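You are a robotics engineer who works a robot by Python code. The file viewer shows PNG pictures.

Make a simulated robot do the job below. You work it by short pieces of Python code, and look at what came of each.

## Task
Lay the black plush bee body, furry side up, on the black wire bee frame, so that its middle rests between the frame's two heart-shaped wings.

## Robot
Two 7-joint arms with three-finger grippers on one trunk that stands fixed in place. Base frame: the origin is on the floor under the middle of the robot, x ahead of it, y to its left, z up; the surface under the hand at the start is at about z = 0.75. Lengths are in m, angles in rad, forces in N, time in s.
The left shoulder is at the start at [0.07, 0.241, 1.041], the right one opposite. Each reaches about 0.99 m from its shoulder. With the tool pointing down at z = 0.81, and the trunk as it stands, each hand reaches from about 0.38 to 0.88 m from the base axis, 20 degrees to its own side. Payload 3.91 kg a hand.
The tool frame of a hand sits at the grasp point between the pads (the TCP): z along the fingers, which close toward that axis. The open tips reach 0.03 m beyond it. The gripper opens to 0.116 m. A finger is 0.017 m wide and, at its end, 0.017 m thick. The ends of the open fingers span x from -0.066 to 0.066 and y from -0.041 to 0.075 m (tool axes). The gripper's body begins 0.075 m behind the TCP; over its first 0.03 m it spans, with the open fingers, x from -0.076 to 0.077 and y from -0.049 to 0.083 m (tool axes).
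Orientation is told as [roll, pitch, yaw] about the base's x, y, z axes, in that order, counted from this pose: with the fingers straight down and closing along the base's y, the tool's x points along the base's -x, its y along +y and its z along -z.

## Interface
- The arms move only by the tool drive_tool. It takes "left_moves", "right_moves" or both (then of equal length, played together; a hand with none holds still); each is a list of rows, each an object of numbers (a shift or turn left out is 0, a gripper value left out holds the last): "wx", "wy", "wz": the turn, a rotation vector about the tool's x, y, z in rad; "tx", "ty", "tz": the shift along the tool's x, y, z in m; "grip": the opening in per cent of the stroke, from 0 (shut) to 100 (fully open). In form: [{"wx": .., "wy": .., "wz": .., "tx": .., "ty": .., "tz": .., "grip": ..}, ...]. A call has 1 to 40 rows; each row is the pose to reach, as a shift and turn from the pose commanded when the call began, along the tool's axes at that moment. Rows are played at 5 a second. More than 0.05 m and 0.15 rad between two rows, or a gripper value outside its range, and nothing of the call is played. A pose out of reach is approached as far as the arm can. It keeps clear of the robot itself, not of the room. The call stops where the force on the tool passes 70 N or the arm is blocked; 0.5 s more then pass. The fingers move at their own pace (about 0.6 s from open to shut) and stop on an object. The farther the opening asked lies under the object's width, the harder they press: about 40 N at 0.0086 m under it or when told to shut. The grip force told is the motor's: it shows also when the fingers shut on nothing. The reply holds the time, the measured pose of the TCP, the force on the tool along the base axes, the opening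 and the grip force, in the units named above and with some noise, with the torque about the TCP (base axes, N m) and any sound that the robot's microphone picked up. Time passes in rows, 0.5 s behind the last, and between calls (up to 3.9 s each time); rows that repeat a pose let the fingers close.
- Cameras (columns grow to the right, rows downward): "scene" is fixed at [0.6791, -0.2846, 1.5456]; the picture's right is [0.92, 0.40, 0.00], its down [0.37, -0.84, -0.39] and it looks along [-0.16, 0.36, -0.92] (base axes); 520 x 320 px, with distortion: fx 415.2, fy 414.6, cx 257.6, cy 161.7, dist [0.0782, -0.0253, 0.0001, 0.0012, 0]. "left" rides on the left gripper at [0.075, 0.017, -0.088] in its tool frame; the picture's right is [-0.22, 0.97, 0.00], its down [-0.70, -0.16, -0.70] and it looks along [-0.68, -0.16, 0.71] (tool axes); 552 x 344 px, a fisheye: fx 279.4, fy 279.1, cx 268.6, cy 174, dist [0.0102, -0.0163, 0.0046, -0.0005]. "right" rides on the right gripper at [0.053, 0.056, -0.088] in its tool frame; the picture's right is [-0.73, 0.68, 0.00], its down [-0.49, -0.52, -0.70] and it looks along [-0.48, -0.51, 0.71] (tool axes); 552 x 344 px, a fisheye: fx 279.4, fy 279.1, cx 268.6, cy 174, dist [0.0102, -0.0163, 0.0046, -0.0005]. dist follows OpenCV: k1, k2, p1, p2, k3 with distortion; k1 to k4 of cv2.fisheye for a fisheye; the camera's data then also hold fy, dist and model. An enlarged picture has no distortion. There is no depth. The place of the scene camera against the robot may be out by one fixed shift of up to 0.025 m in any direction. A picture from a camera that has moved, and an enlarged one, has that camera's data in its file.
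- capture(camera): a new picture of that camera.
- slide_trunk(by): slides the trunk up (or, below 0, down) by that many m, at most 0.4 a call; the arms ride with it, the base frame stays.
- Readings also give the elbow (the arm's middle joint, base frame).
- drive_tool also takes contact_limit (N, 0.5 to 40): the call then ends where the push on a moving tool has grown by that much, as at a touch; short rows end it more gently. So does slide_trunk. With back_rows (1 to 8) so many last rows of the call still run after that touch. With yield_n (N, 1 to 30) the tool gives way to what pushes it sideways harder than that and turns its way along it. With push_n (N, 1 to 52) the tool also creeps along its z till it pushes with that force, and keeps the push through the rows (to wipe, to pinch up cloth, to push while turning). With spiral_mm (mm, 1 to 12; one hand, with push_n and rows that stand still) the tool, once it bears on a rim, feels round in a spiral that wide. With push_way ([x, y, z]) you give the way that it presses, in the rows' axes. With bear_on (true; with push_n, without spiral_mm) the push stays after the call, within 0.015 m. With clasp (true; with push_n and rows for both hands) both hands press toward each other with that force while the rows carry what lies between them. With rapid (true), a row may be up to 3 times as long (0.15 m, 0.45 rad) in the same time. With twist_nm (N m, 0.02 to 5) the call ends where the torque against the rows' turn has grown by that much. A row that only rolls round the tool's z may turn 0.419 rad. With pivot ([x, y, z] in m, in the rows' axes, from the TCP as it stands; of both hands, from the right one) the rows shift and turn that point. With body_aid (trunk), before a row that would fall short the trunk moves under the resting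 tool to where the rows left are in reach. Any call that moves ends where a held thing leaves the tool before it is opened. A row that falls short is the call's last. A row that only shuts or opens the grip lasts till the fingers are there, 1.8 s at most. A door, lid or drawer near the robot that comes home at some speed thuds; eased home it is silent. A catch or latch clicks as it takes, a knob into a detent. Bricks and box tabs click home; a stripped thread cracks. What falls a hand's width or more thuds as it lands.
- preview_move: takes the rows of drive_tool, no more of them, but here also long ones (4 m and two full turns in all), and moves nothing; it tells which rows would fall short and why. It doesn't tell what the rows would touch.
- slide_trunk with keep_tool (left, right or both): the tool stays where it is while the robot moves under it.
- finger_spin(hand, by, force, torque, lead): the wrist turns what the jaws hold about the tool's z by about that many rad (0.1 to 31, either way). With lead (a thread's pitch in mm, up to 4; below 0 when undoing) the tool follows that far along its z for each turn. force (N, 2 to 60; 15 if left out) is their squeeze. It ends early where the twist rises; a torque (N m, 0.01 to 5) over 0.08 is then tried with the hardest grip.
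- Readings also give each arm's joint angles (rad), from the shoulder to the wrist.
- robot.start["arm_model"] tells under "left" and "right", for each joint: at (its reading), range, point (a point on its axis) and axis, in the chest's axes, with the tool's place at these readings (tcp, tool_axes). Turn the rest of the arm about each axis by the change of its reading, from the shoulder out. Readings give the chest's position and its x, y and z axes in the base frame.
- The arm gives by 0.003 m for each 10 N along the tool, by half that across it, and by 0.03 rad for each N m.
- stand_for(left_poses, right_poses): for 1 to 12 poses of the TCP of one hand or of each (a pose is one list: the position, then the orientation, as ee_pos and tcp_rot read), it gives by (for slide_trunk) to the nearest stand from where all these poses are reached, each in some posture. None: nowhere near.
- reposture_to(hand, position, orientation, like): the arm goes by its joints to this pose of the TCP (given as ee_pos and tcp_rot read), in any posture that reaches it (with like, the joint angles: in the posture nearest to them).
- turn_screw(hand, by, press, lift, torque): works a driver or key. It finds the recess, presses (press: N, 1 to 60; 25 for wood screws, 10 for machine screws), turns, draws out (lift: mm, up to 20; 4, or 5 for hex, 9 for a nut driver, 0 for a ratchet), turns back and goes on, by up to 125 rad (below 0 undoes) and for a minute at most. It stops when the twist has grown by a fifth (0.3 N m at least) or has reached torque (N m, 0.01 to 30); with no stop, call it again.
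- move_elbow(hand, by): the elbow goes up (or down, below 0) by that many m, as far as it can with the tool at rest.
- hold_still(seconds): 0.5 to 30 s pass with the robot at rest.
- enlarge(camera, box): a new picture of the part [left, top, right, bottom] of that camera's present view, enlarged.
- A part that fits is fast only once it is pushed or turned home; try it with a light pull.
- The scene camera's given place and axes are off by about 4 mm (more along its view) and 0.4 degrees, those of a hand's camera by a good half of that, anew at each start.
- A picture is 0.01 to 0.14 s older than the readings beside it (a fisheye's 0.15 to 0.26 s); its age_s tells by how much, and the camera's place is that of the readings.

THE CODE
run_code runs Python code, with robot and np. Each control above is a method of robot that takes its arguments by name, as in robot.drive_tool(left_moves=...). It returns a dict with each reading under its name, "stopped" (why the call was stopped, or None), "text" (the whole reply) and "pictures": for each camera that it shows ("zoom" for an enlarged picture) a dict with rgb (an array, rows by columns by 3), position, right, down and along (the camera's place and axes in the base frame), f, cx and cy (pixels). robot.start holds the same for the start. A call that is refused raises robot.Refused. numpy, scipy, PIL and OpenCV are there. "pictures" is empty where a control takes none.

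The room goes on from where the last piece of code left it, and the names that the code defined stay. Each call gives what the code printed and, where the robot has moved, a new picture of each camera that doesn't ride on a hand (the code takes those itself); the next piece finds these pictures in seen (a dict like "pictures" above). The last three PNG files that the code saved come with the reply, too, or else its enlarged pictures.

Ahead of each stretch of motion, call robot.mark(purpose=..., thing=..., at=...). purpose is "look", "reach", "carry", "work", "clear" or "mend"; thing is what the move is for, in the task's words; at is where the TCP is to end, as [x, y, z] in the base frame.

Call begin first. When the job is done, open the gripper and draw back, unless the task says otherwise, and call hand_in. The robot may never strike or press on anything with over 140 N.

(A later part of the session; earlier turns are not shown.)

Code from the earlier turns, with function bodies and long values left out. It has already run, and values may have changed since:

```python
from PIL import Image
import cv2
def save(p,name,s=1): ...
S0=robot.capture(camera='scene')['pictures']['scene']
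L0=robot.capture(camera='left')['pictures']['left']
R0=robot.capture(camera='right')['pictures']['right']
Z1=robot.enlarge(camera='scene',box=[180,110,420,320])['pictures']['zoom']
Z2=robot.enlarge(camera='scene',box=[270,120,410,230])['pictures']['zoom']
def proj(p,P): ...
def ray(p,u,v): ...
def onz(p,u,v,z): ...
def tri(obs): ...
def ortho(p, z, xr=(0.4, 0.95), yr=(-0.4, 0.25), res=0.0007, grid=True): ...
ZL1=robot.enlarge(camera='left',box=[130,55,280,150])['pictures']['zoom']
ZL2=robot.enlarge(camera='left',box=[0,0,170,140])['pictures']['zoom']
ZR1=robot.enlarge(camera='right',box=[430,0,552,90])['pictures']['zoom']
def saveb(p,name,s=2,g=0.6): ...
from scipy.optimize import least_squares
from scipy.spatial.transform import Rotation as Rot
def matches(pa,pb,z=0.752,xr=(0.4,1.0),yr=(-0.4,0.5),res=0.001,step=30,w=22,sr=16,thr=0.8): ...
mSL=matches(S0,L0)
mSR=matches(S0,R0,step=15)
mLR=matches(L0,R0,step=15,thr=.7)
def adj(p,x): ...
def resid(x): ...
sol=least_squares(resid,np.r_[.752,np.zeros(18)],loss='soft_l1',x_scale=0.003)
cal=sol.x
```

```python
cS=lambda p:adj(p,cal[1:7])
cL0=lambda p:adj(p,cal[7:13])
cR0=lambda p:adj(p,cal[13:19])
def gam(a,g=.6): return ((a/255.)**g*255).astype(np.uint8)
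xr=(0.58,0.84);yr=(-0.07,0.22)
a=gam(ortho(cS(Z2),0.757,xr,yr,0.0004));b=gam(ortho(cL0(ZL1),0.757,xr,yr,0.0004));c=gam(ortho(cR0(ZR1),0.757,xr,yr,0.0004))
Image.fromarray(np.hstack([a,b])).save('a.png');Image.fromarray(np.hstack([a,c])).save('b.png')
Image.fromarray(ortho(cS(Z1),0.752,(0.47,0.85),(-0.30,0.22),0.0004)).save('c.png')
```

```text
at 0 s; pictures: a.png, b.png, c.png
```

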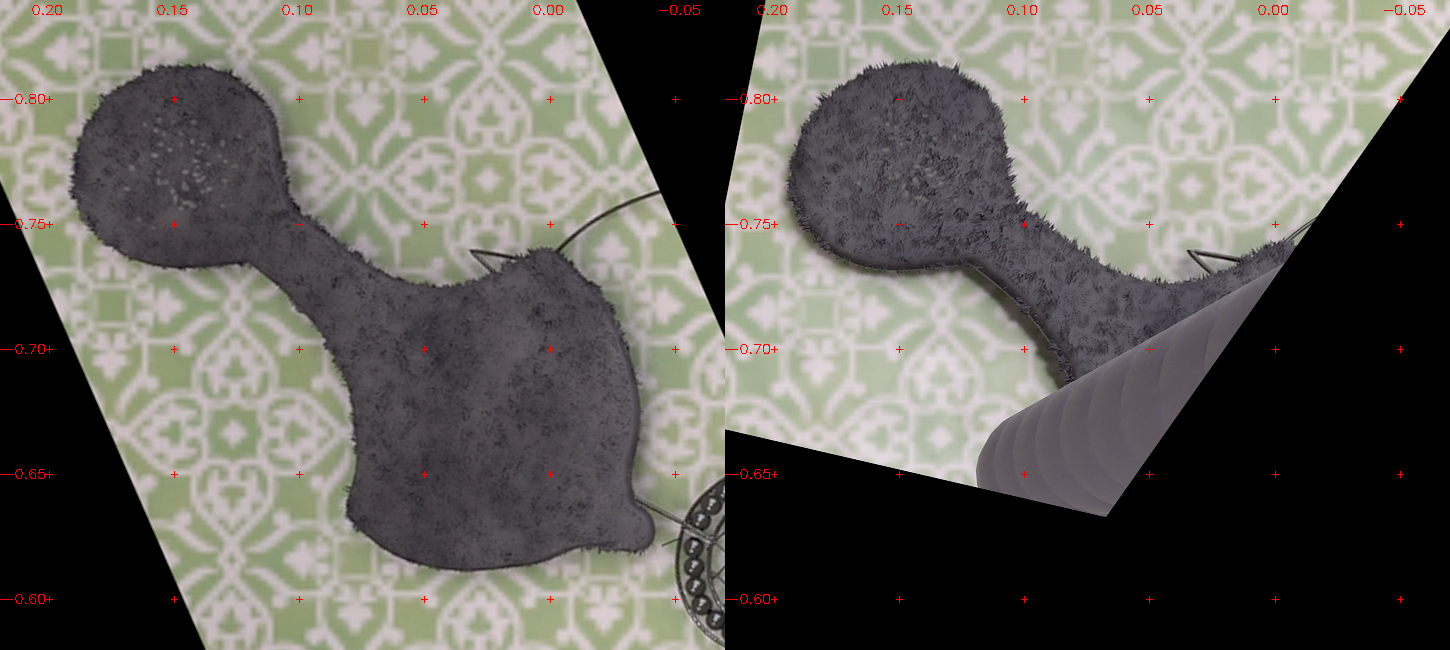

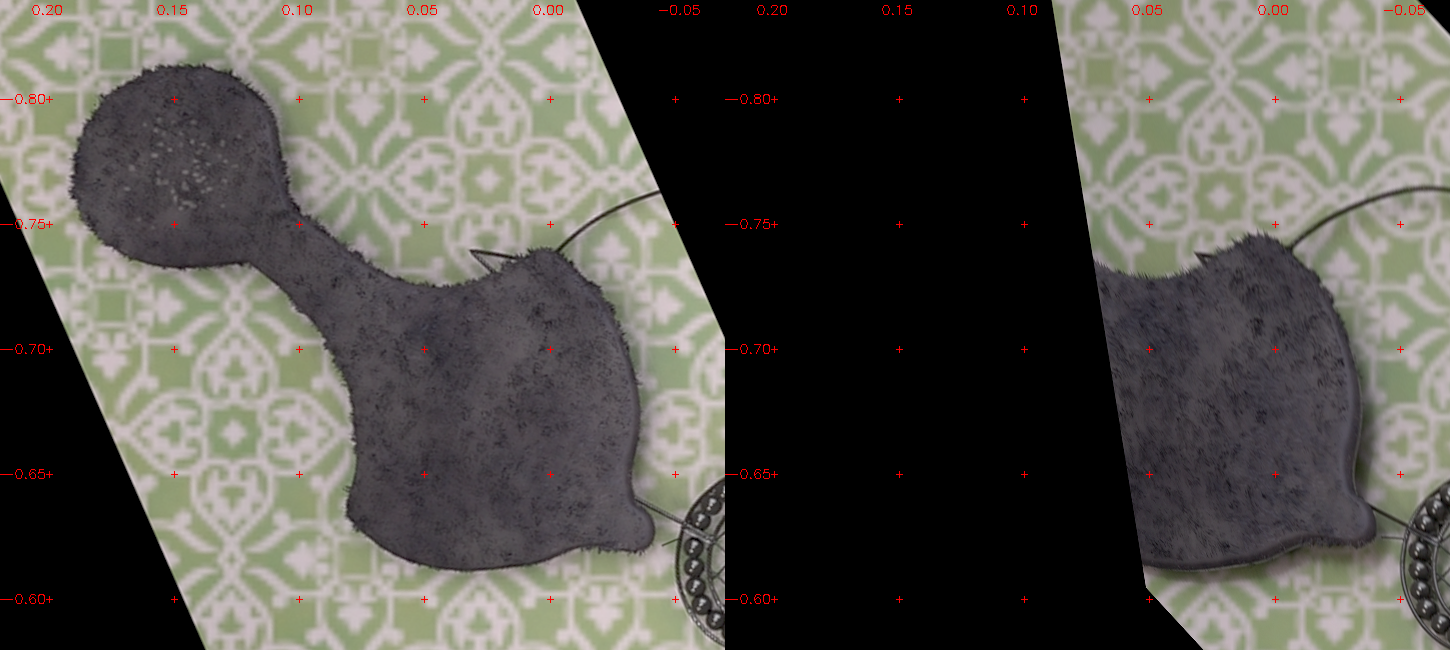

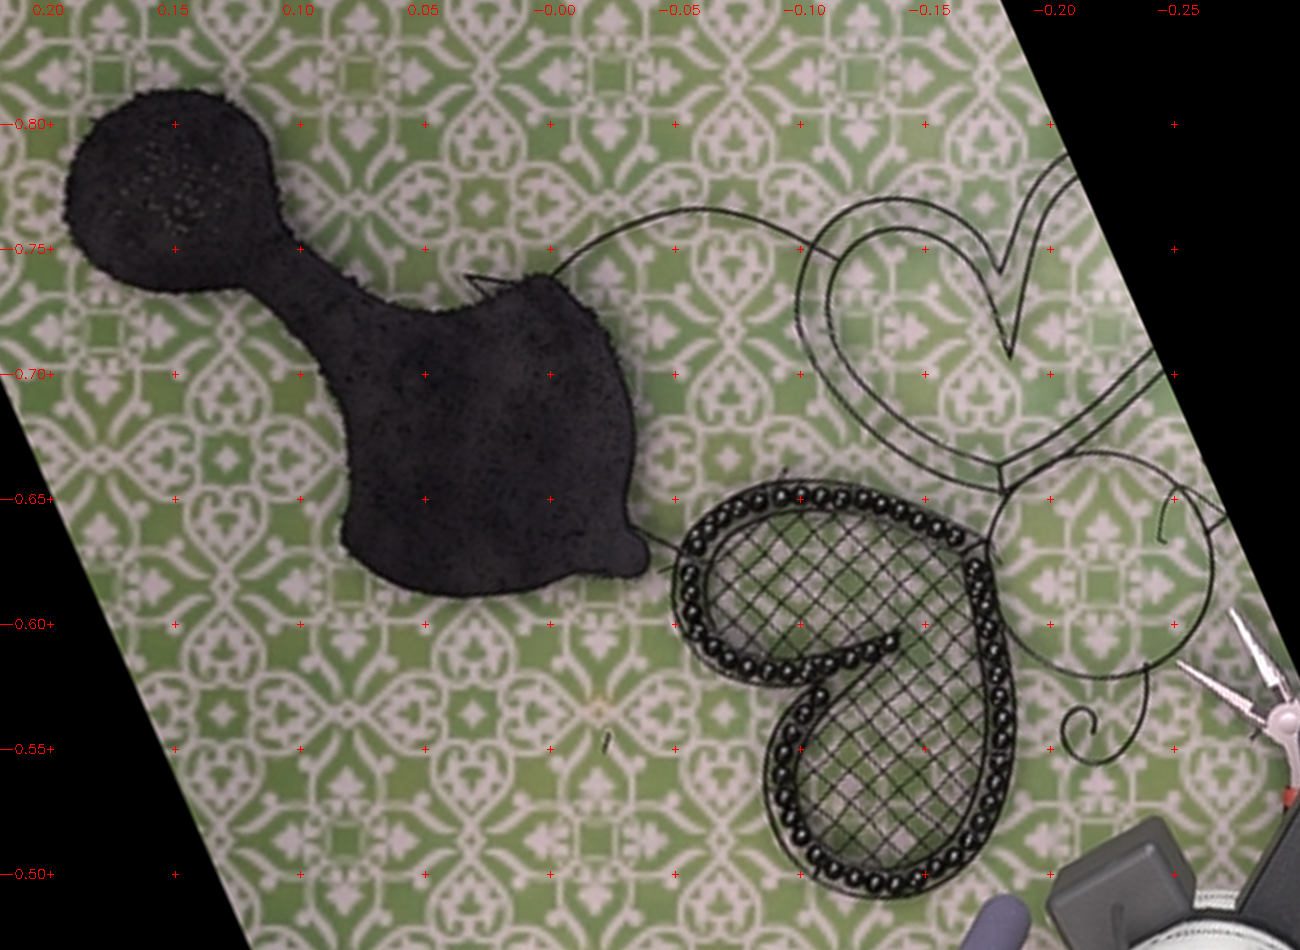

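```python
from scipy import ndimage as ndi
res=0.0004;xr=(0.58,0.84);yr=(-0.07,0.22)
o=ortho(cS(Z2),0.756,xr,yr,res,False)
g=cv2.cvtColor(o,cv2.COLOR_RGB2GRAY)
m=((g<62)&(o.sum(2)>0)&(o[...,1].astype(int)-o[...,2]<8)).astype(np.uint8)
m=ndi.binary_fill_holes(m).astype(np.uint8)
m=cv2.morphologyEx(m,cv2.MORPH_OPEN,cv2.getStructuringElement(cv2.MORPH_ELLIPSE,(21,21)))
lab,n=ndi.label(m);m=(lab==lab[int((xr[1]-.68)/res),int((yr[1]-.03)/res)])
rr,cc=np.nonzero(m);PX=np.c_[xr[1]-rr*res,yr[1]-cc*res]
com=PX.mean(0);w,v=np.linalg.eigh(np.cov(PX.T));ax=v[:,1]*np.sign(v[0,1]);nx=np.array([-ax[1],ax[0]])
s=(PX-com)@ax;t=(PX-com)@nx
print('com',com,'ang',np.degrees(np.arctan2(ax[1],ax[0])),s.min(),s.max(),t.min(),t.max())
for s0 in np.arange(-.11,.17,.01):
    k=abs(s-s0)<.0005
    if k.any(): print(round(s0,3),round(t[k].min(),4),round(t[k].max(),4))
D=(ndi.distance_transform_edt(~m)-ndi.distance_transform_edt(m))*res
def dist(P):
    P=np.atleast_2d(P);return ndi.map_coordinates(D,[(xr[1]-P[:,0])/res,(yr[1]-P[:,1])/res],order=1)
def fing(c,yaw,R): 
    a=yaw+np.radians([90,210,330]);return c+R*np.c_[np.cos(a),np.sin(a)]
a0=np.arctan2(ax[1],ax[0])
for side in (0,np.pi):
  for s0 in (.04,.045,.05,.055,.06,.065):
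    for dy in (-10,0,10):
        yaw=a0+side+np.radians(dy)
        f=lambda x:dist(fing(com+ax*s0+nx*x[0],x[2],x[1]))-.0085
        r=least_squares(f,[0,.035,yaw],x_scale=[.01,.01,.2],diff_step=None,jac='3-point')
        if dy==0:
            F=fing(com+ax*s0+nx*r.x[0],r.x[2],r.x[1]);c=com+ax*s0+nx*r.x[0]
            N=np.array([[dist(p+[.002,0])[0]-dist(p-[.002,0])[0],dist(p+[0,.002])[0]-dist(p-[0,.002])[0]] for p in F]);N/=np.linalg.norm(N,axis=1)[:,None]
            print(round(side),s0,np.round(r.x[:2],4),round(np.degrees(r.x[2]),1),round(r.cost*1e6,3),'s',np.round((F-com)@ax,3),'n',np.round(np.degrees(np.arctan2(N@nx,N@ax))))
cont=max(cv2.findContours(m.astype(np.uint8),cv2.RETR_EXTERNAL,cv2.CHAIN_APPROX_NONE)[0],key=len)[:,0]
CP=np.c_[xr[1]-cont[:,1]*res,yr[1]-cont[:,0]*res];CL=np.c_[(CP-com)@ax,(CP-com)@nx]
Hf=np.array([.6235,-.220]);Tf=np.array([.739,.033]);af=(Hf-Tf)/np.linalg.norm(Hf-Tf);nf=np.array([-af[1],af[0]])
sh=s.max()-.041
XR=(0.47,0.85);YR=(-0.30,0.10)
im=ortho(cS(Z1),0.752,XR,YR,res)
for d,col in((0,(255,255,0)),(.008,(0,255,255)),(.02,(255,0,255))):
    c=Hf-af*(sh+d);Q=c+CL[:,:1]*af+CL[:,1:]*nf
    cv2.polylines(im,[np.c_[(YR[1]-Q[:,1])/res,(XR[1]-Q[:,0])/res].astype(np.int32)],True,col,1)
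Image.fromarray(im).save('a.png')
ZG=robot.enlarge(camera='scene',box=[320,0,450,80])['pictures']['zoom'];saveb(ZG,'b.png',2,.7)
ZG2=robot.enlarge(camera='scene',box=[60,180,230,320])['pictures']['zoom'];saveb(ZG2,'c.png',2,.7)
```

```text
com [0.70515438 0.06338853] ang 51.0916774073227 -0.13242802975624887 0.15050290839464725 -0.06856656222014955 0.06865245001170824
-0.11 -0.0172 0.0204
-0.1 -0.0348 0.0366
-0.09 -0.0452 0.0464
-0.08 -0.0531 0.0558
-0.07 -0.0599 0.0616
-0.06 -0.0652 0.066
-0.05 -0.0677 0.0683
-0.04 -0.0676 0.0684
-0.03 -0.0684 0.0665
-0.02 -0.0578 0.0478
-0.01 -0.0511 0.0379
-0.0 -0.0266 0.0283
0.01 -0.0211 0.0233
0.02 -0.0182 0.0179
0.03 -0.0179 0.0154
0.04 -0.0167 0.0146
0.05 -0.0171 0.013
0.06 -0.016 0.013
0.07 -0.0205 0.0202
0.08 -0.0292 0.0294
0.09 -0.0377 0.0363
0.1 -0.0419 0.0403
0.11 -0.0418 0.0422
0.12 -0.0402 0.0422
0.13 -0.0348 0.0389
0.14 -0.027 0.031
0.15 -0.0053 0.0112
0 0.04 [-0.0147  0.0377] 49.6 0.0 s [0.041 0.007 0.072] n [  76.  -57. -122.]
0 0.045 [-0.0144  0.036 ] 45.4 0.0 s [0.049 0.012 0.074] n [  89.  -72. -120.]
0 0.05 [-0.0154  0.0372] 41.5 0.0 s [0.056 0.015 0.079] n [  98.  -70. -134.]
0 0.055 [-0.0161  0.0449] 38.1 0.0 s [0.065 0.012 0.088] n [ 139.  -71. -117.]
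0 0.06 [-0.0153  0.0497] 37.3 0.0 s [0.072 0.012 0.096] n [ 135.  -72. -107.]
0 0.065 [-0.0285  0.0723] 36.8 42.665 s [ 0.083 -0.005  0.117] n [129.   3. 129.]
3 0.04 [0.0152 0.0404] 231.7 0.0 s [0.04  0.075 0.005] n [-86. 131.  50.]
3 0.045 [0.0157 0.0414] 236.2 0.0 s [0.049 0.079 0.007] n [-94. 123.  58.]
3 0.05 [0.0162 0.0421] 239.5 0.0 s [0.056 0.083 0.011] n [-79. 128.  75.]
3 0.055 [0.0164 0.0435] 241.9 0.0 s [0.063 0.088 0.014] n [-114.  116.   66.]
3 0.06 [0.0155 0.0488] 242.8 0.0 s [0.07  0.096 0.014] n [-135.  108.   67.]
3 0.065 [0.0147 0.0531] 243.8 0.0 s [0.077 0.104 0.014] n [-130.   98.   66.]
at 0 s; pictures: a.png, b.png, c.png
```

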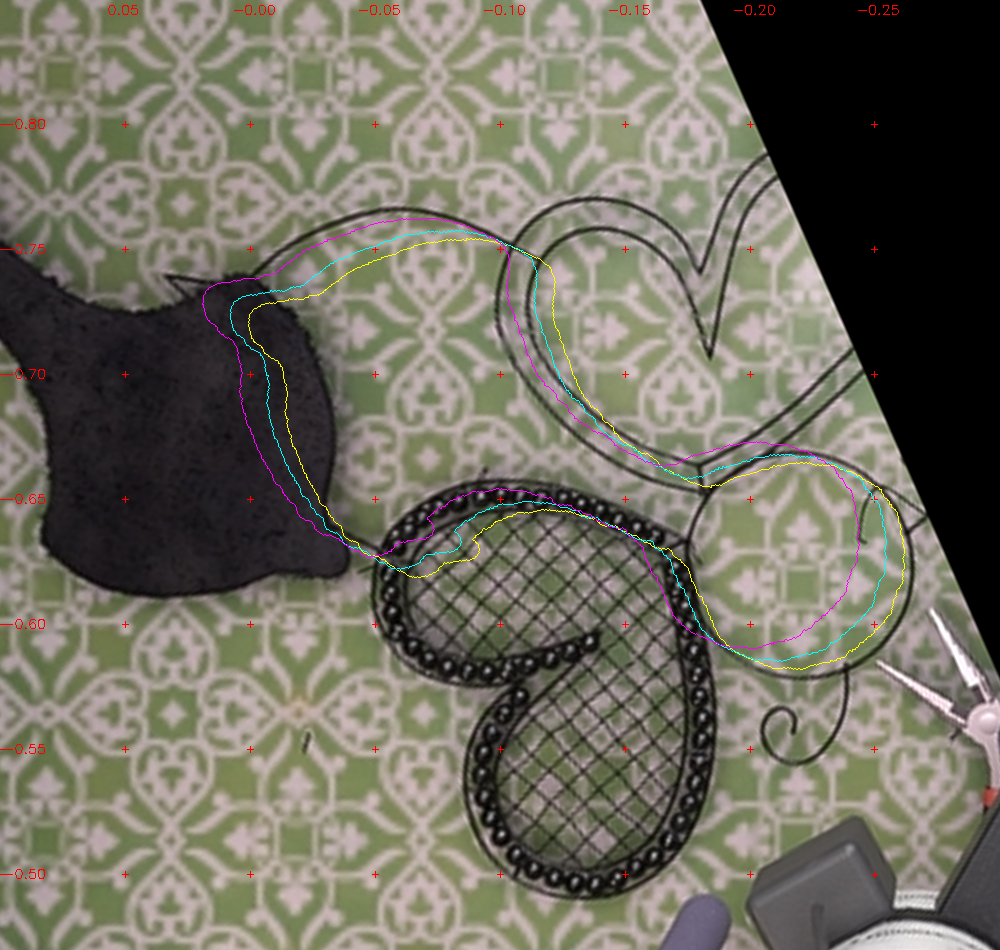

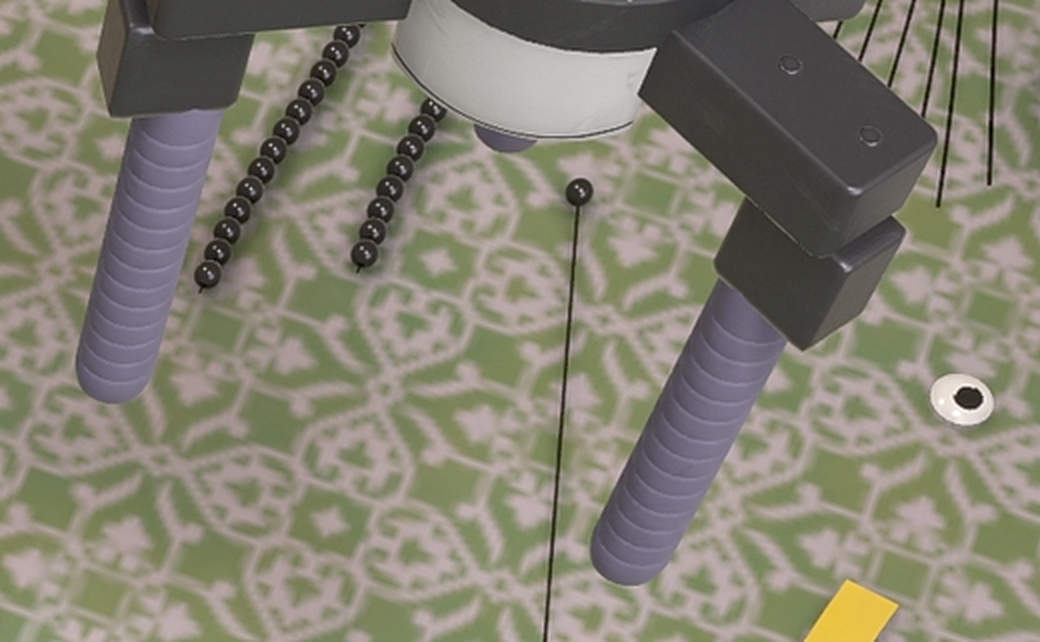

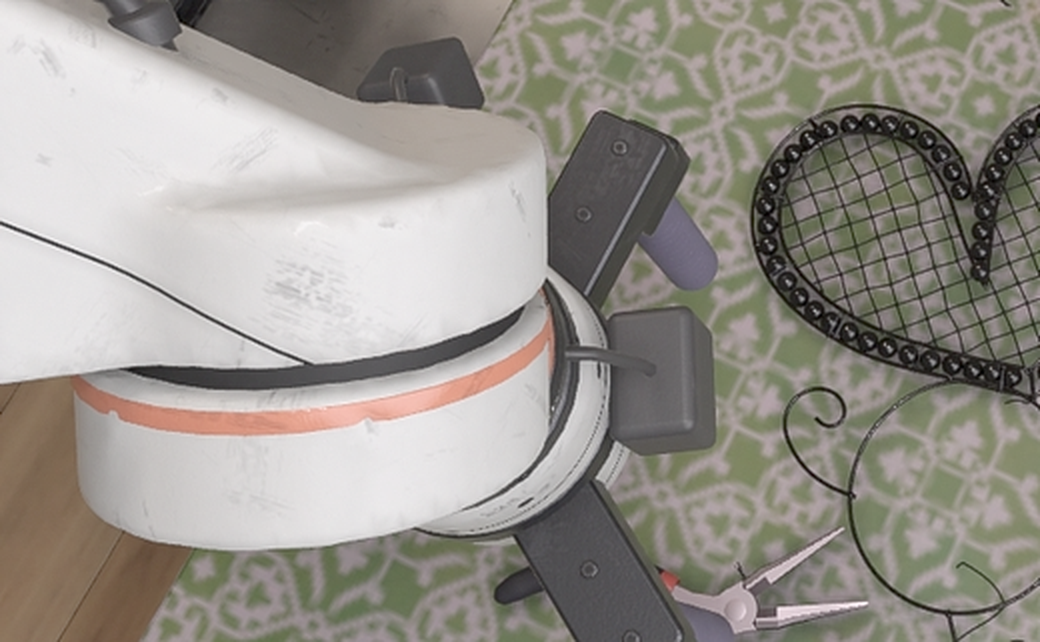

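```python
# cleaner mask (keeps lighter patches of fur)
oi=o.astype(int)
m2=((g<78)&(o.sum(2)>0)&(oi[...,1]-oi[...,2]<3)).astype(np.uint8)
m2=cv2.morphologyEx(ndi.binary_fill_holes(m2).astype(np.uint8),cv2.MORPH_OPEN,cv2.getStructuringElement(cv2.MORPH_ELLIPSE,(21,21)))
lab,n=ndi.label(m2);m2=(lab==lab[int((xr[1]-.68)/res),int((yr[1]-.03)/res)])
D=(ndi.distance_transform_edt(~m2)-ndi.distance_transform_edt(m2))*res
from scipy.optimize import minimize
best={}
for R in (.035,.036,.037,.038,.042,.046,.05,.054,.058,.062,.066):
    r=minimize(lambda x:-dist(fing(com+ax*x[0]+nx*x[1],np.radians(48),R)).min(),[.042,-.02],method='Nelder-Mead',options=dict(xatol=1e-5,fatol=1e-6))
    best[R]=r.x;print(R,round((R-.0085)*2/.116*100),np.round(r.x,4),round(-r.fun-.0085,4))
im=gam(o.copy())
cv2.drawContours(im,cv2.findContours(m2.astype(np.uint8),cv2.RETR_EXTERNAL,cv2.CHAIN_APPROX_NONE)[0],-1,(255,0,0),1)
for R,col in((.037,(255,255,0)),(.05,(0,0,255))):
    x=best[R]
    for p in fing(com+ax*x[0]+nx*x[1],np.radians(48),R): cv2.circle(im,(int((yr[1]-p[1])/res),int((xr[1]-p[0])/res)),int(.0085/res),col,1)
Image.fromarray(im).save('a.png')
RT0=np.diag([-1.,1,-1])
def Rtool(rpy): return Rot.from_euler('xyz',rpy).as_matrix()@RT0
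def rows(p0,rpy0,poses):
    Ra=Rtool(rpy0);out=[]
    for p,rpy,gp in poses:
        t=Ra.T@(np.array(p)-p0);w=Rot.from_matrix(Ra.T@Rtool(rpy)).as_rotvec()
        d=dict(tx=t[0],ty=t[1],tz=t[2],wx=w[0],wy=w[1],wz=w[2]);d={k:float(v) for k,v in d.items()}
        if gp is not None: d['grip']=float(gp)
        out.append(d)
    return out
p0=np.array(robot.start['left_ee_pos']);r0=np.array(robot.start['left_tcp_rot'])
G=com+ax*.042+nx*-.0145;yg=np.radians(48);dyaw=np.arctan2(af[1],af[0])-a0
Pl=Hf-af*(sh+.012)+af*.042-nf*.0145
print(G,Pl,np.degrees(dyaw))
pv=robot.preview_move(left_moves=rows(p0,r0,[([*G,.835],[0,0,yg],None),([*G,.78],[0,0,yg],None),([*G,.83],[0,0,yg],None),([*(G+Pl)/2,.83],[0,0,yg+dyaw/2],None),([*Pl,.82],[0,0,yg+dyaw],None),([*Pl,.785],[0,0,yg+dyaw],None)]))
print(pv['text'])
```

```text
0.035 46 [ 0.0429 -0.0149] -0.0011
0.036 47 [ 0.0431 -0.0154] -0.0006
0.037 49 [ 0.0433 -0.0159] -0.0
0.038 51 [ 0.0434 -0.0162] 0.0006
0.042 58 [ 0.0421 -0.0177] 0.0023
0.046 65 [ 0.0422 -0.0205] 0.0035
0.05 72 [ 0.0439 -0.0239] 0.0046
0.054 78 [ 0.0512 -0.027 ] 0.0062
0.058 85 [ 0.053  -0.0277] 0.0086
0.062 92 [ 0.0576 -0.0257] 0.0095
0.066 99 [ 0.0621 -0.0246] 0.0105
[0.74281678 0.08696381] [ 0.64332647 -0.14165542] -165.6294058839005
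every row is in reach
at 0 s; pictures: scene, a.png
```

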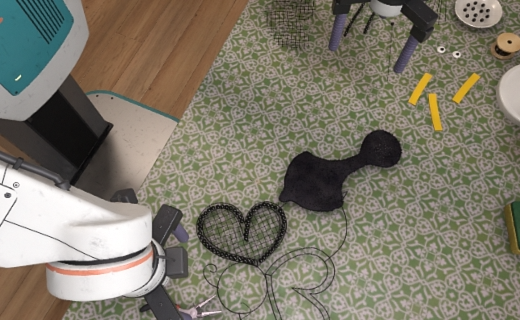

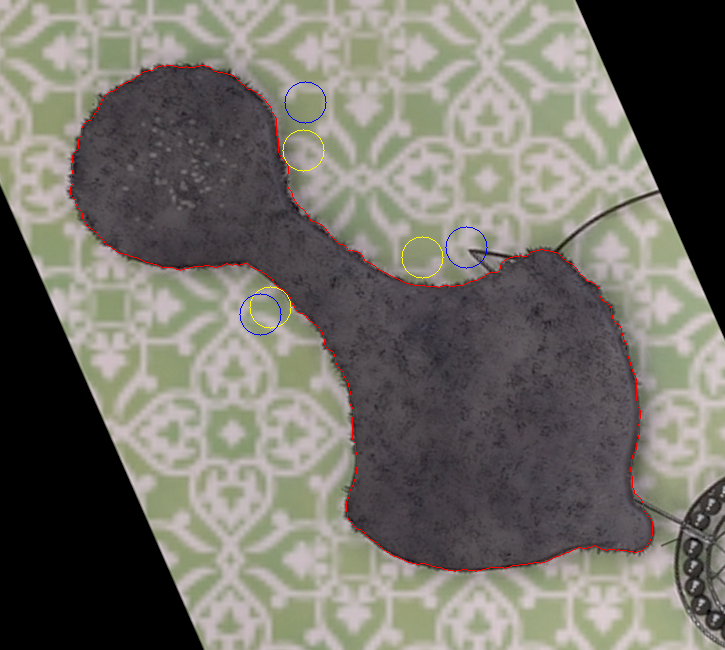

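```python
best={}
for yd in (-9,-6,-3):
  for R in (.037,.038,.039,.046,.05,.054,.058):
    r=minimize(lambda x:-dist(fing(com+ax*x[0]+nx*x[1],np.radians(yd),R)).min(),[.042,.02],method='Nelder-Mead',options=dict(xatol=1e-5,fatol=1e-6))
    best[yd,R]=r.x;print(yd,R,round((R-.0085)*2/.116*100),np.round(r.x,4),round(-r.fun-.0085,4))
im=gam(o.copy())
for R,col in((.038,(255,255,0)),(.054,(0,0,255))):
    x=best[-6,R]
    for p in fing(com+ax*x[0]+nx*x[1],np.radians(-6),R): cv2.circle(im,(int((yr[1]-p[1])/res),int((xr[1]-p[0])/res)),int(.0085/res),col,1)
Image.fromarray(im).save('a.png')
G=com+ax*.043+nx*.016;yg=np.radians(-6)
Pl=Hf-af*(sh+.012)+af*.043+nf*.016
print(G,Pl)
pv=robot.preview_move(left_moves=rows(p0,r0,[([*G,.835],[0,0,yg],None),([*G,.78],[0,0,yg],None),([*G,.83],[0,0,yg],None),([*(G+Pl)/2,.83],[0,0,yg+dyaw/2],None),([*Pl,.82],[0,0,yg+dyaw],None),([*Pl,.785],[0,0,yg+dyaw-.1],None)]))
print(pv['text'],pv.keys())
```

```text
-9 0.037 49 [0.0398 0.0128] -0.0009
-9 0.038 51 [0.0395 0.0133] -0.0004
-9 0.039 53 [0.0393 0.014 ] -0.0001
-9 0.046 65 [0.0394 0.0191] 0.0018
-9 0.05 72 [0.0409 0.0218] 0.0033
-9 0.054 78 [0.0432 0.024 ] 0.0051
-9 0.058 85 [0.0451 0.0256] 0.0069
-6 0.037 49 [0.0427 0.0131] -0.0013
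-6 0.038 51 [0.0427 0.0136] -0.0008
-6 0.039 53 [0.0422 0.0143] -0.0004
-6 0.046 65 [0.0433 0.0187] 0.0017
-6 0.05 72 [0.0451 0.0207] 0.0035
-6 0.054 78 [0.0478 0.0227] 0.0052
-6 0.058 85 [0.0506 0.025 ] 0.0072
-3 0.037 49 [0.0467 0.013 ] -0.0022
-3 0.038 51 [0.0463 0.0136] -0.0018
-3 0.039 53 [0.0455 0.0141] -0.0012
-3 0.046 65 [0.0472 0.0181] 0.0018
-3 0.05 72 [0.05   0.0204] 0.0038
-3 0.054 78 [0.0525 0.0219] 0.0058
-3 0.058 85 [0.055  0.0236] 0.0069
[0.71971122 0.10689828] [ 0.67065667 -0.15523152]
every row is in reach dict_keys(['stopped', 'text', 'every row is in reach', 'pictures'])
at 0 s; pictures: scene, a.png
```

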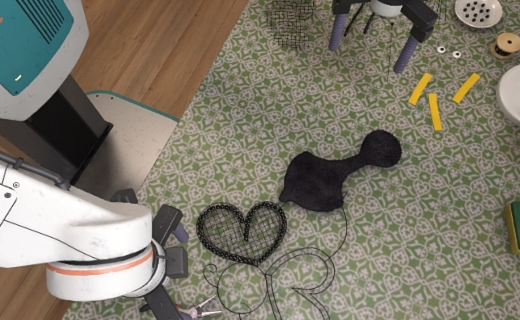

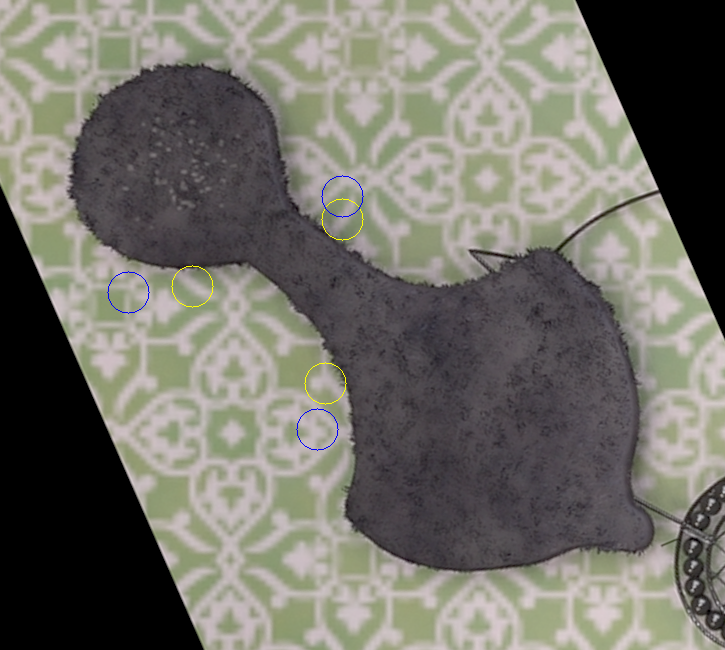

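```python
cur=dict(p=p0.copy(),r=r0.copy(),g=100.)
def go(poses,**kw):
    r=robot.drive_tool(left_moves=rows(cur['p'],cur['r'],poses),**kw)
    if r['stopped'] is None: cur['p']=np.array(poses[-1][0],float);cur['r']=np.array(poses[-1][1],float)
    else: cur['p']=np.array(r['left_ee_pos']);cur['r']=np.array(r['left_tcp_rot'])
    if poses[-1][2] is not None: cur['g']=poses[-1][2]
    print('\n'.join(l for l in r['text'].split('\n') if not l.startswith(('chest','trunk','right_j','right_el','right_op','right_gr','right_tcp','right_ft_t'))))
    return r
ss=lambda u:u*u*(3-2*u)
yg=np.radians(-8);Gp=com+ax*.044+nx*.0235
tgt=np.array([*Gp,.815]);N=9;poses=[]
for i in range(1,N+1):
    u=i/N;a=ss(min(1,u*1.15));b=ss(u)
    poses.append((np.r_[p0[:2]+(tgt-p0)[:2]*a,p0[2]+(tgt-p0)[2]*b],r0*(1-a)+np.array([0,0,yg])*a,100-22*min(1,u*2)))
robot.mark(purpose='reach',thing='black plush bee body',at=[float(Gp[0]),float(Gp[1]),0.78])
r=go(poses)
L1=robot.capture(camera='left')['pictures']['left'];saveb(L1,'a.png',2,.7)
print({k:v for k,v in L1.items() if k!='rgb'})
```

```text
time: 2.8
left_ee_pos: [0.7144, 0.1114, 0.8165]
left_tcp_rot: [0.001, 0.001, -0.138]
left_ft_force: [0.6, -0.4, 0.5]
left_ft_torque: [0.01, 0.02, 0.01]
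left_opening: 0.0901
left_grasp_force: 0.1
left_joint angles: [2.232, -0.147, 0.136, 1.258, 0.283, -1.129, 0.38]
left_elbow: [0.3785, 0.1845, 1.24]
right_ee_pos: [0.5286, -0.2697, 0.9537]
right_ft_force: [-0.9, 0.1, -0.7]
left joints allow a turn about the tool's z of: [4.189, -1.396]
{'position': array([0.6427, 0.1393, 0.9044]), 'right': array([0.3568, 0.9342, 0.0024]), 'down': array([ 0.6671, -0.2566,  0.6994]), 'along': array([ 0.654 , -0.248 , -0.7147]), 'f': 279.4, 'cx': 268.6, 'cy': 174.0, 'fy': 279.1, 'dist': array([ 0.0102, -0.0163,  0.0046, -0.0005]), 'model': 'fisheye', 'age_s': 0.208}
at 3 s; pictures: scene, a.png
```

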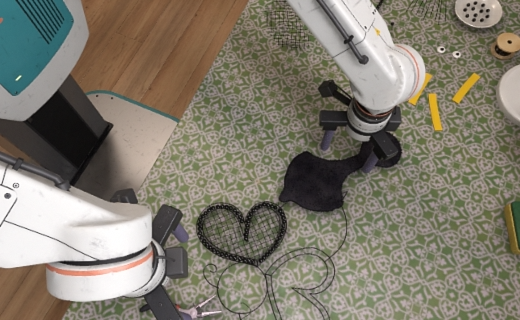

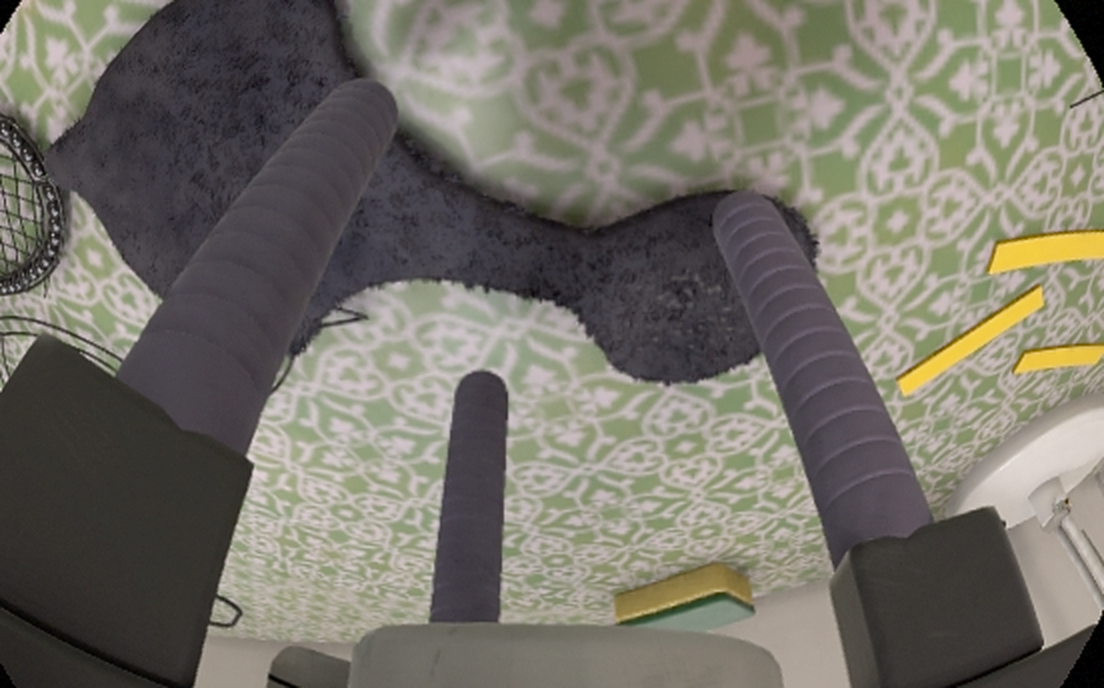

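```python
def cL(p,rpy):
    Rr=Rot.from_euler('xyz',rpy).as_matrix()
    return adj(p,np.r_[Rr@cal[7:10],Rr@cal[10:13]])
rp1=r['left_tcp_rot'];P1=np.array(r['left_ee_pos'])
m01=matches(L0,L1,z=.749,xr=(.55,.95),yr=(-.05,.35),step=15);mS1=matches(S0,L1,z=.749,xr=(.55,.95),yr=(-.05,.35),step=20)
print(len(m01),len(mS1))
def resid2(x):
    o=list(resid(x));Rr=Rot.from_euler('xyz',rp1).as_matrix()
    l1=adj(L1,np.r_[Rr@x[7:10],Rr@x[10:13]]+x[19:25]);l=adj(L0,x[7:13]);s=adj(S0,x[1:7]);z=x[0]
    for (a,b,m) in((l,l1,m01),(s,l1,mS1)):
        for ua,ub,_,_ in m: o+=list((onz(a,*ua,z)-onz(b,*ub,z))[:2]/0.0007)
    return np.array(o+list(x[19:22]/.0004)+list(x[22:25]/.0015))
sol=least_squares(resid2,np.r_[cal,np.zeros(6)],loss='soft_l1',x_scale=0.003)
print(np.round(sol.x,4).tolist(),np.sqrt(np.mean(sol.fun**2)));cal=sol.x[:19]
XR=(0.64,0.84);YR=(0.0,0.22);rs=.0003
ims=[]
for p in (cL(L1,rp1),cS(Z2)):
    im=gam(ortho(p,.755,XR,YR,rs))
    for q in fing(P1[:2],rp1[2],r['left_opening']/2+.0085): cv2.circle(im,(int((YR[1]-q[1])/rs),int((XR[1]-q[0])/rs)),int(.0085/rs),(0,0,255),1)
    ims.append(im)
Image.fromarray(np.hstack(ims)).save('a.png')
im=cv2.resize(gam(L1['rgb']),None,fx=2,fy=2,interpolation=cv2.INTER_CUBIC)
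for q in fing(P1[:2],rp1[2],r['left_opening']/2+.0085):
    C=np.r_[q,P1[2]-.03+.0085];pp=cL(L1,rp1);d=C-pp['position'];d/=np.linalg.norm(d);e1=np.cross(d,[0,0,1]);e1/=np.linalg.norm(e1);e2=np.cross(d,e1)
    th=np.linspace(0,2*np.pi,40);uv=proj(pp,C+.0085*(np.outer(np.cos(th),e1)+np.outer(np.sin(th),e2)))
    cv2.polylines(im,[(uv*2+.5).astype(np.int32)],True,(255,0,0),1)
Image.fromarray(im).save('b.png')
```

```text
45 26
[0.7506, 0.008, 0.0036, 0.0015, -0.0073, 0.0018, 0.0064, -0.0018, -0.002, 0.0007, -0.0019, -0.0028, -0.0006, 0.0026, 0.0003, -0.0007, -0.0041, -0.0018, -0.0015, -0.0004, -0.0001, -0.0001, -0.0005, 0.0013, 0.0003] 0.8538747224460843
at 3 s; pictures: a.png, b.png
```

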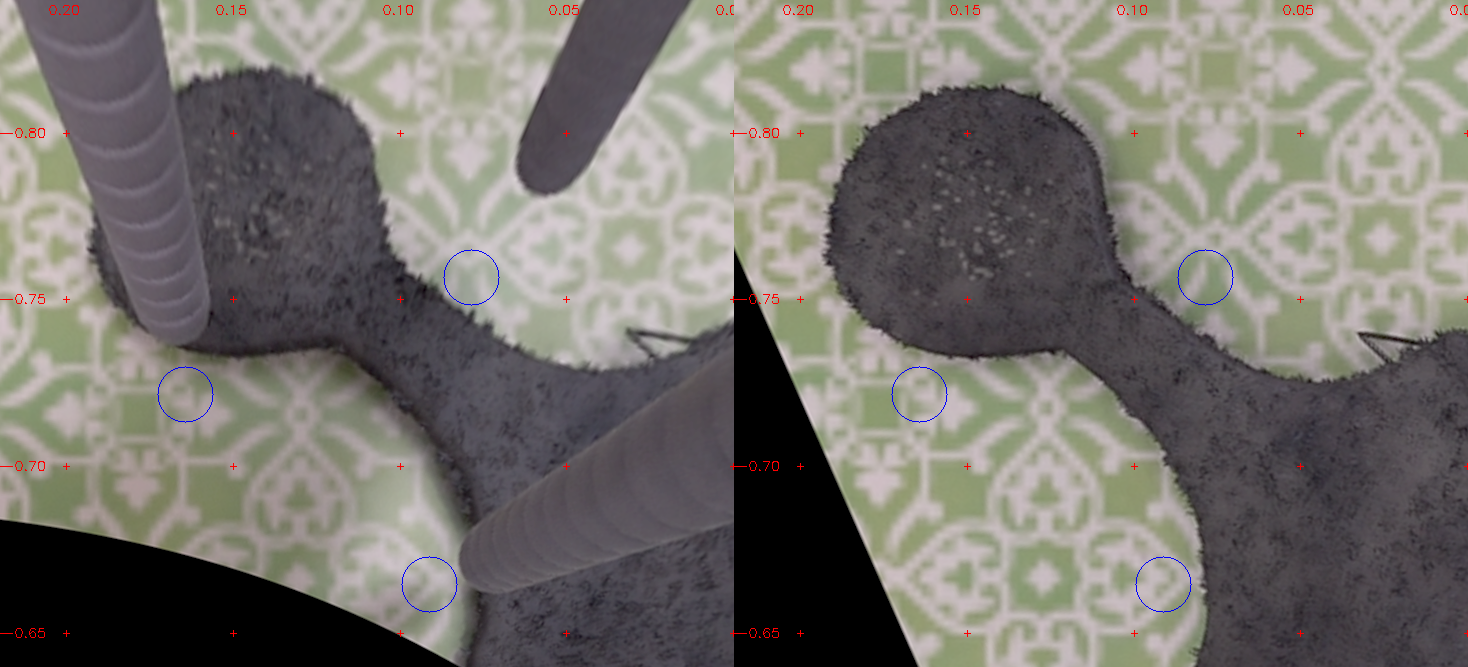

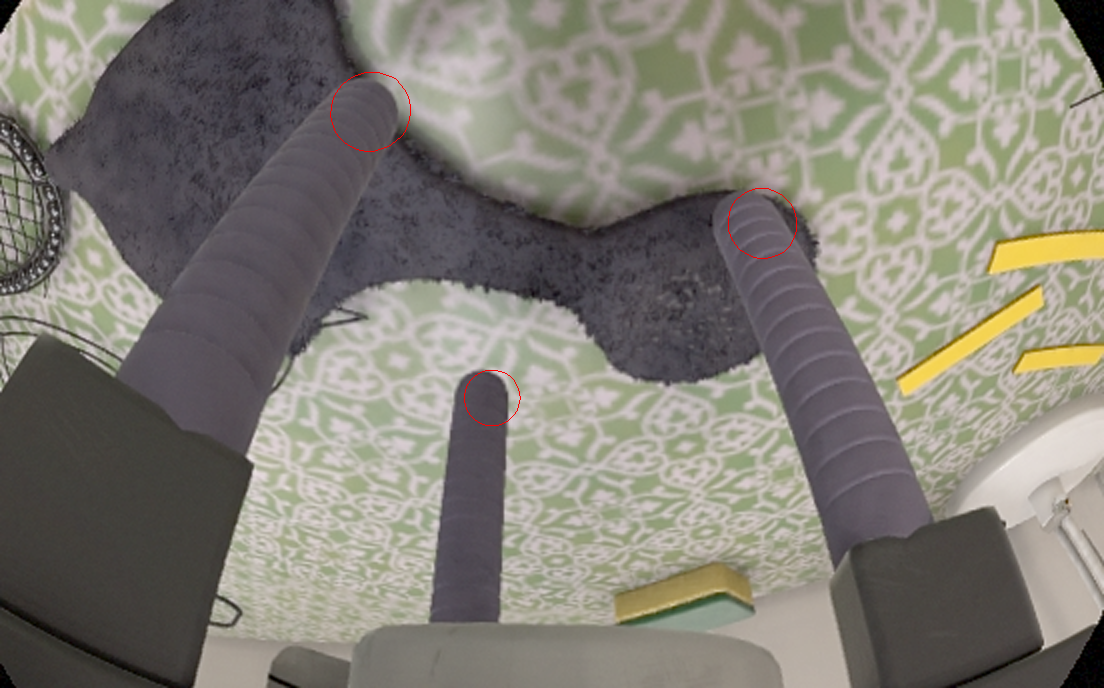

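```python
tips=[(745/2,221/2),(363/2,113/2),(482/2,397/2)]
FT=np.c_[fing(P1[:2],rp1[2],r['left_opening']/2+.008),np.full(3,P1[2]-.03+.0075)]
def resid3(x):
    Rr=Rot.from_euler('xyz',rp1).as_matrix();l1=adj(L1,np.r_[Rr@x[7:10],Rr@x[10:13]])
    return np.r_[resid2(x),((proj(l1,FT)-np.array(tips))/.8).ravel()]
sol=least_squares(resid3,sol.x,loss='soft_l1',x_scale=0.003)
print(np.round(sol.x,4).tolist(),sol.fun[-6:]);cal=sol.x[:19]
def plush_mask(p,z,xr,yr,seed):
    o=ortho(p,z,xr,yr,res,False);g=cv2.cvtColor(o,cv2.COLOR_RGB2GRAY);oi=o.astype(int)
    m=((g<78)&(o.sum(2)>0)&(oi[...,1]-oi[...,2]<3)).astype(np.uint8)
    m=cv2.morphologyEx(ndi.binary_fill_holes(m).astype(np.uint8),cv2.MORPH_OPEN,cv2.getStructuringElement(cv2.MORPH_ELLIPSE,(21,21)))
    lab,n=ndi.label(m);return o,lab==lab[int((xr[1]-seed[0])/res),int((yr[1]-seed[1])/res)]
o,m2=plush_mask(cS(Z2),.757,xr,yr,(.68,.03))
D=(ndi.distance_transform_edt(~m2)-ndi.distance_transform_edt(m2))*res
rr,cc=np.nonzero(m2);PX=np.c_[xr[1]-rr*res,yr[1]-cc*res]
com=PX.mean(0);w,v=np.linalg.eigh(np.cov(PX.T));ax=v[:,1]*np.sign(v[0,1]);nx=np.array([-ax[1],ax[0]]);a0=np.arctan2(ax[1],ax[0])
cont=max(cv2.findContours(m2.astype(np.uint8),cv2.RETR_EXTERNAL,cv2.CHAIN_APPROX_NONE)[0],key=len)[:,0]
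CP=np.c_[xr[1]-cont[:,1]*res,yr[1]-cont[:,0]*res];CL=np.c_[(CP-com)@ax,(CP-com)@nx]
print(com,np.degrees(a0),CL.min(0),CL.max(0))
for R in (.037,.038,.039,.04,.044,.048,.0535):
    q=minimize(lambda x:-dist(fing(x,yg,R)).min(),Gp,method='Nelder-Mead',options=dict(xatol=1e-5,fatol=1e-6,initial_simplex=[Gp,Gp+[.002,0],Gp+[0,.002]]))
    best[R]=q.x;print(R,round((R-.0085)*2/.116*100),np.round(q.x,4),round(-q.fun-.0085,4))
print(cur)
```

```text
[0.7508, 0.0089, 0.0059, 0.0028, -0.0073, 0.0017, 0.008, -0.0019, 0.0008, 0.0013, -0.0019, -0.0028, 0.001, 0.0032, 0.0023, -0.0002, -0.004, -0.0018, 0.0002, -0.0006, -0.0002, -0.0002, -0.0006, 0.0016, 0.0004] [ 0.89323855  0.30626296 -0.77852476  0.35882959  0.59459547 -2.11183349]
[0.70559076 0.06579787] 51.218062347081116 [-0.13177407 -0.06805263] [0.14984567 0.06813311]
0.037 49 [0.7206 0.1055] -0.0007
0.038 51 [0.72   0.1057] -0.0002
0.039 53 [0.7194 0.1059] 0.0
0.04 54 [0.7188 0.1065] 0.0002
0.044 61 [0.7165 0.1083] 0.0013
0.048 68 [0.7151 0.1105] 0.0027
0.0535 78 [0.7151 0.1148] 0.0047
{'p': array([0.71450315, 0.112387  , 0.815     ]), 'r': array([ 0.        ,  0.        , -0.13962634]), 'g': 78}
at 3 s; pictures: none, as the robot has not moved
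```

```python
Gp=np.array([.7150,.1152])
robot.mark(purpose='reach',thing='black plush bee body',at=[.7195,.106,0.781])
r=go([([*Gp,z],[0,0,yg],78) for z in (.800,.790,.786,.7835,.782,.781,.780,.779,.778,.777)],contact_limit=3)
L2=robot.capture(camera='left')['pictures']['left'];saveb(L2,'a.png',2,.7)
```

```text
time: 5.6
left_ee_pos: [0.7146, 0.1142, 0.7797]
left_tcp_rot: [0.001, 0.001, -0.138]
left_ft_force: [0.7, -1.2, 1.2]
left_ft_torque: [-0.04, 0.04, 0.02]
left_opening: 0.0901
left_grasp_force: 0.1
left_joint angles: [2.175, -0.148, 0.124, 1.255, 0.26, -1.061, 0.354]
left_elbow: [0.388, 0.1822, 1.22]
right_ee_pos: [0.5284, -0.2697, 0.9539]
right_ft_force: [-0.2, 0.4, 0.2]
left joints allow a turn about the tool's z of: [4.014, -1.396]
at 6 s; pictures: scene, a.png
```

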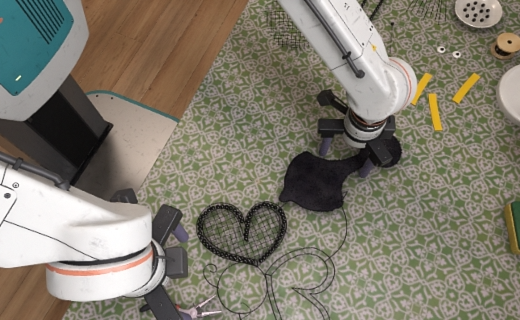

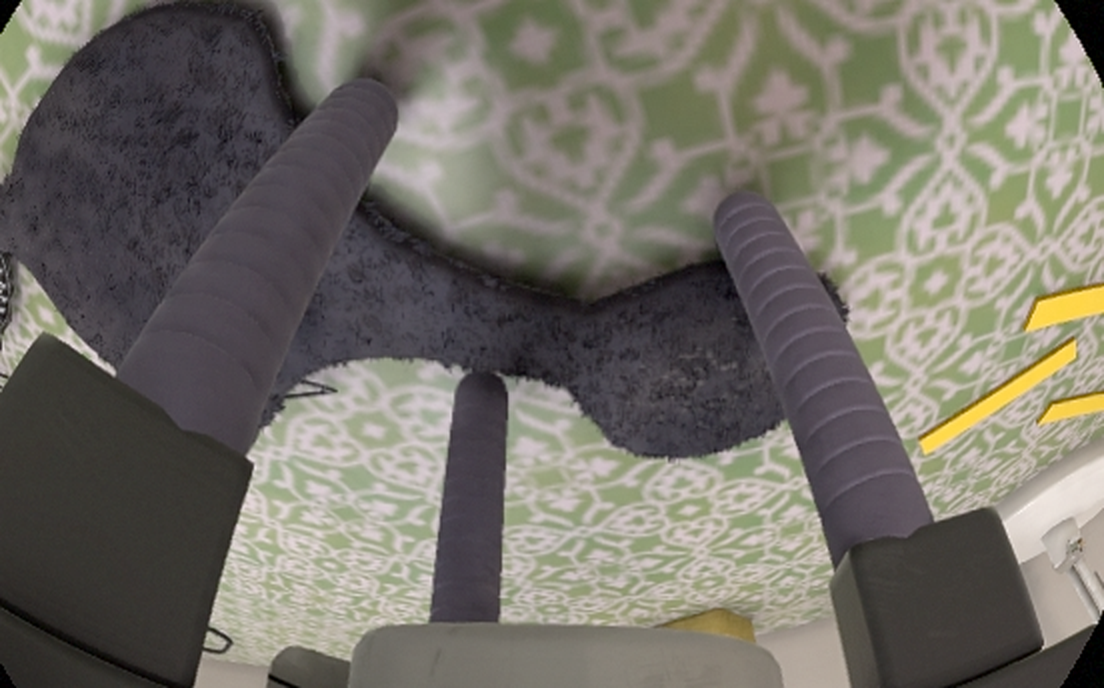

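```python
print(r['stopped'],cur)
zc=cur['p'][2]+(.0015 if r['stopped'] is None else .0005)
robot.mark(purpose='reach',thing='black plush bee body',at=[.7197,.106,0.780])
r=go([([.7156,.1118,zc],[0,0,yg],72),([.7168,.1095,zc],[0,0,yg],63),([.7188,.1076,zc],[0,0,yg],55),([.7200,.1068,zc],[0,0,yg],49),([.7202,.1067,zc],[0,0,yg],43)])
L3=robot.capture(camera='left')['pictures']['left'];saveb(L3,'a.png',2,.7)
```

```text
None {'p': array([0.715 , 0.1152, 0.777 ]), 'r': array([ 0.        ,  0.        , -0.13962634]), 'g': 78}
time: 7.0
left_ee_pos: [0.7196, 0.1064, 0.7801]
left_tcp_rot: [0.001, 0.005, -0.138]
left_ft_force: [0.2, 0.1, 0.2]
left_ft_torque: [-0.05, 0.01, -0.01]
left_opening: 0.0536
left_grasp_force: 19.1
left_joint angles: [2.155, -0.161, 0.127, 1.215, 0.271, -1.093, 0.375]
left_elbow: [0.3928, 0.1766, 1.2153]
right_ee_pos: [0.5286, -0.2699, 0.9537]
right_ft_force: [-0.6, 0.4, 0.2]
left joints allow a turn about the tool's z of: [4.014, -1.396]
at 7 s; pictures: scene, a.png
```

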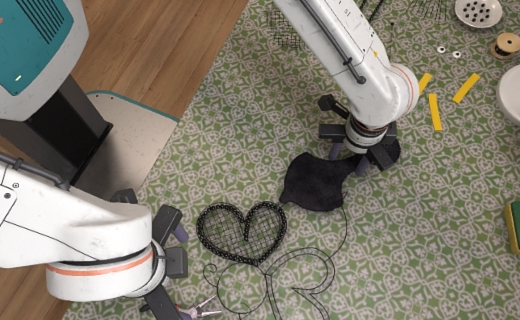

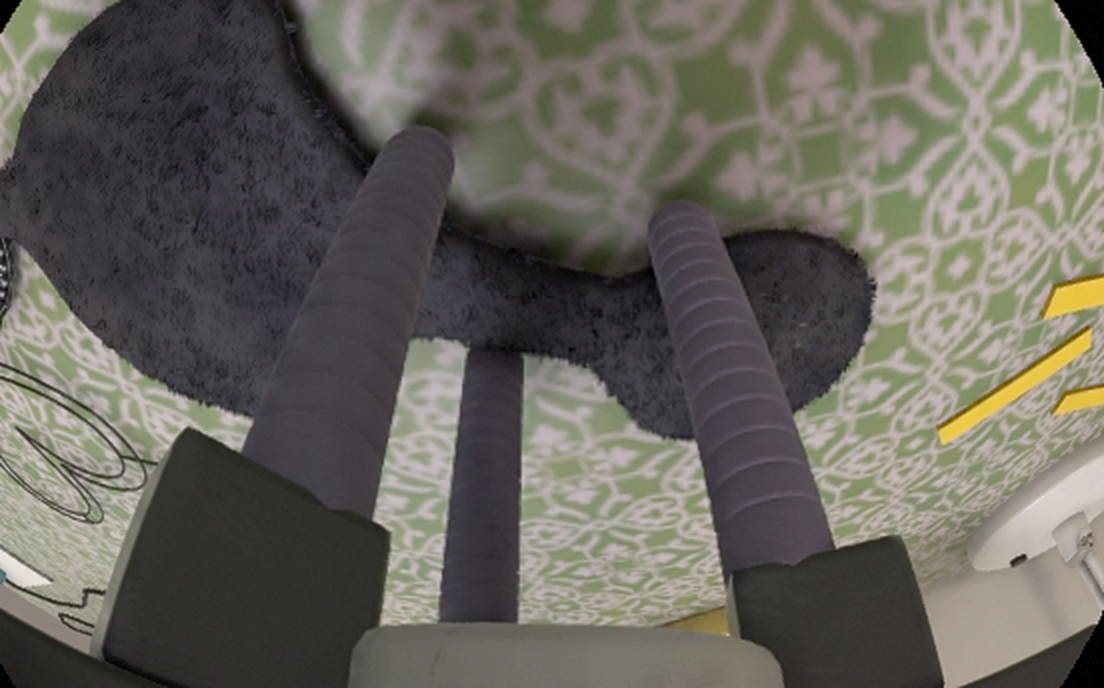

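```python
robot.mark(purpose='carry',thing='black plush bee body',at=[.7202,.1067,0.825])
r=go([([.7202,.1067,z],[0,0,yg],43) for z in (.783,.793,.807,.819,.825)])
L4=robot.capture(camera='left')['pictures']['left'];saveb(L4,'a.png',2,.7)
Z4=robot.enlarge(camera='scene',box=[180,110,420,320])['pictures']['zoom'];saveb(Z4,'b.png',2,.8)
ZR2=robot.enlarge(camera='right',box=[430,0,552,110])['pictures']['zoom'];saveb(ZR2,'c.png',1.5,.7)
```

```text
time: 8.4
left_ee_pos: [0.7207, 0.1076, 0.8268]
left_tcp_rot: [0.002, 0.003, -0.136]
left_ft_force: [-0.3, 0.0, 0.3]
left_ft_torque: [0.03, 0.02, -0.01]
left_opening: 0.05
left_grasp_force: 4.5
left_joint angles: [2.229, -0.152, 0.14, 1.218, 0.295, -1.175, 0.403]
left_elbow: [0.3774, 0.1821, 1.2379]
right_ee_pos: [0.5286, -0.2697, 0.9537]
right_ft_force: [-0.5, -0.9, 0.5]
left joints allow a turn about the tool's z of: [4.189, -1.396]
at 8 s; pictures: scene, a.png, b.png, c.png
```

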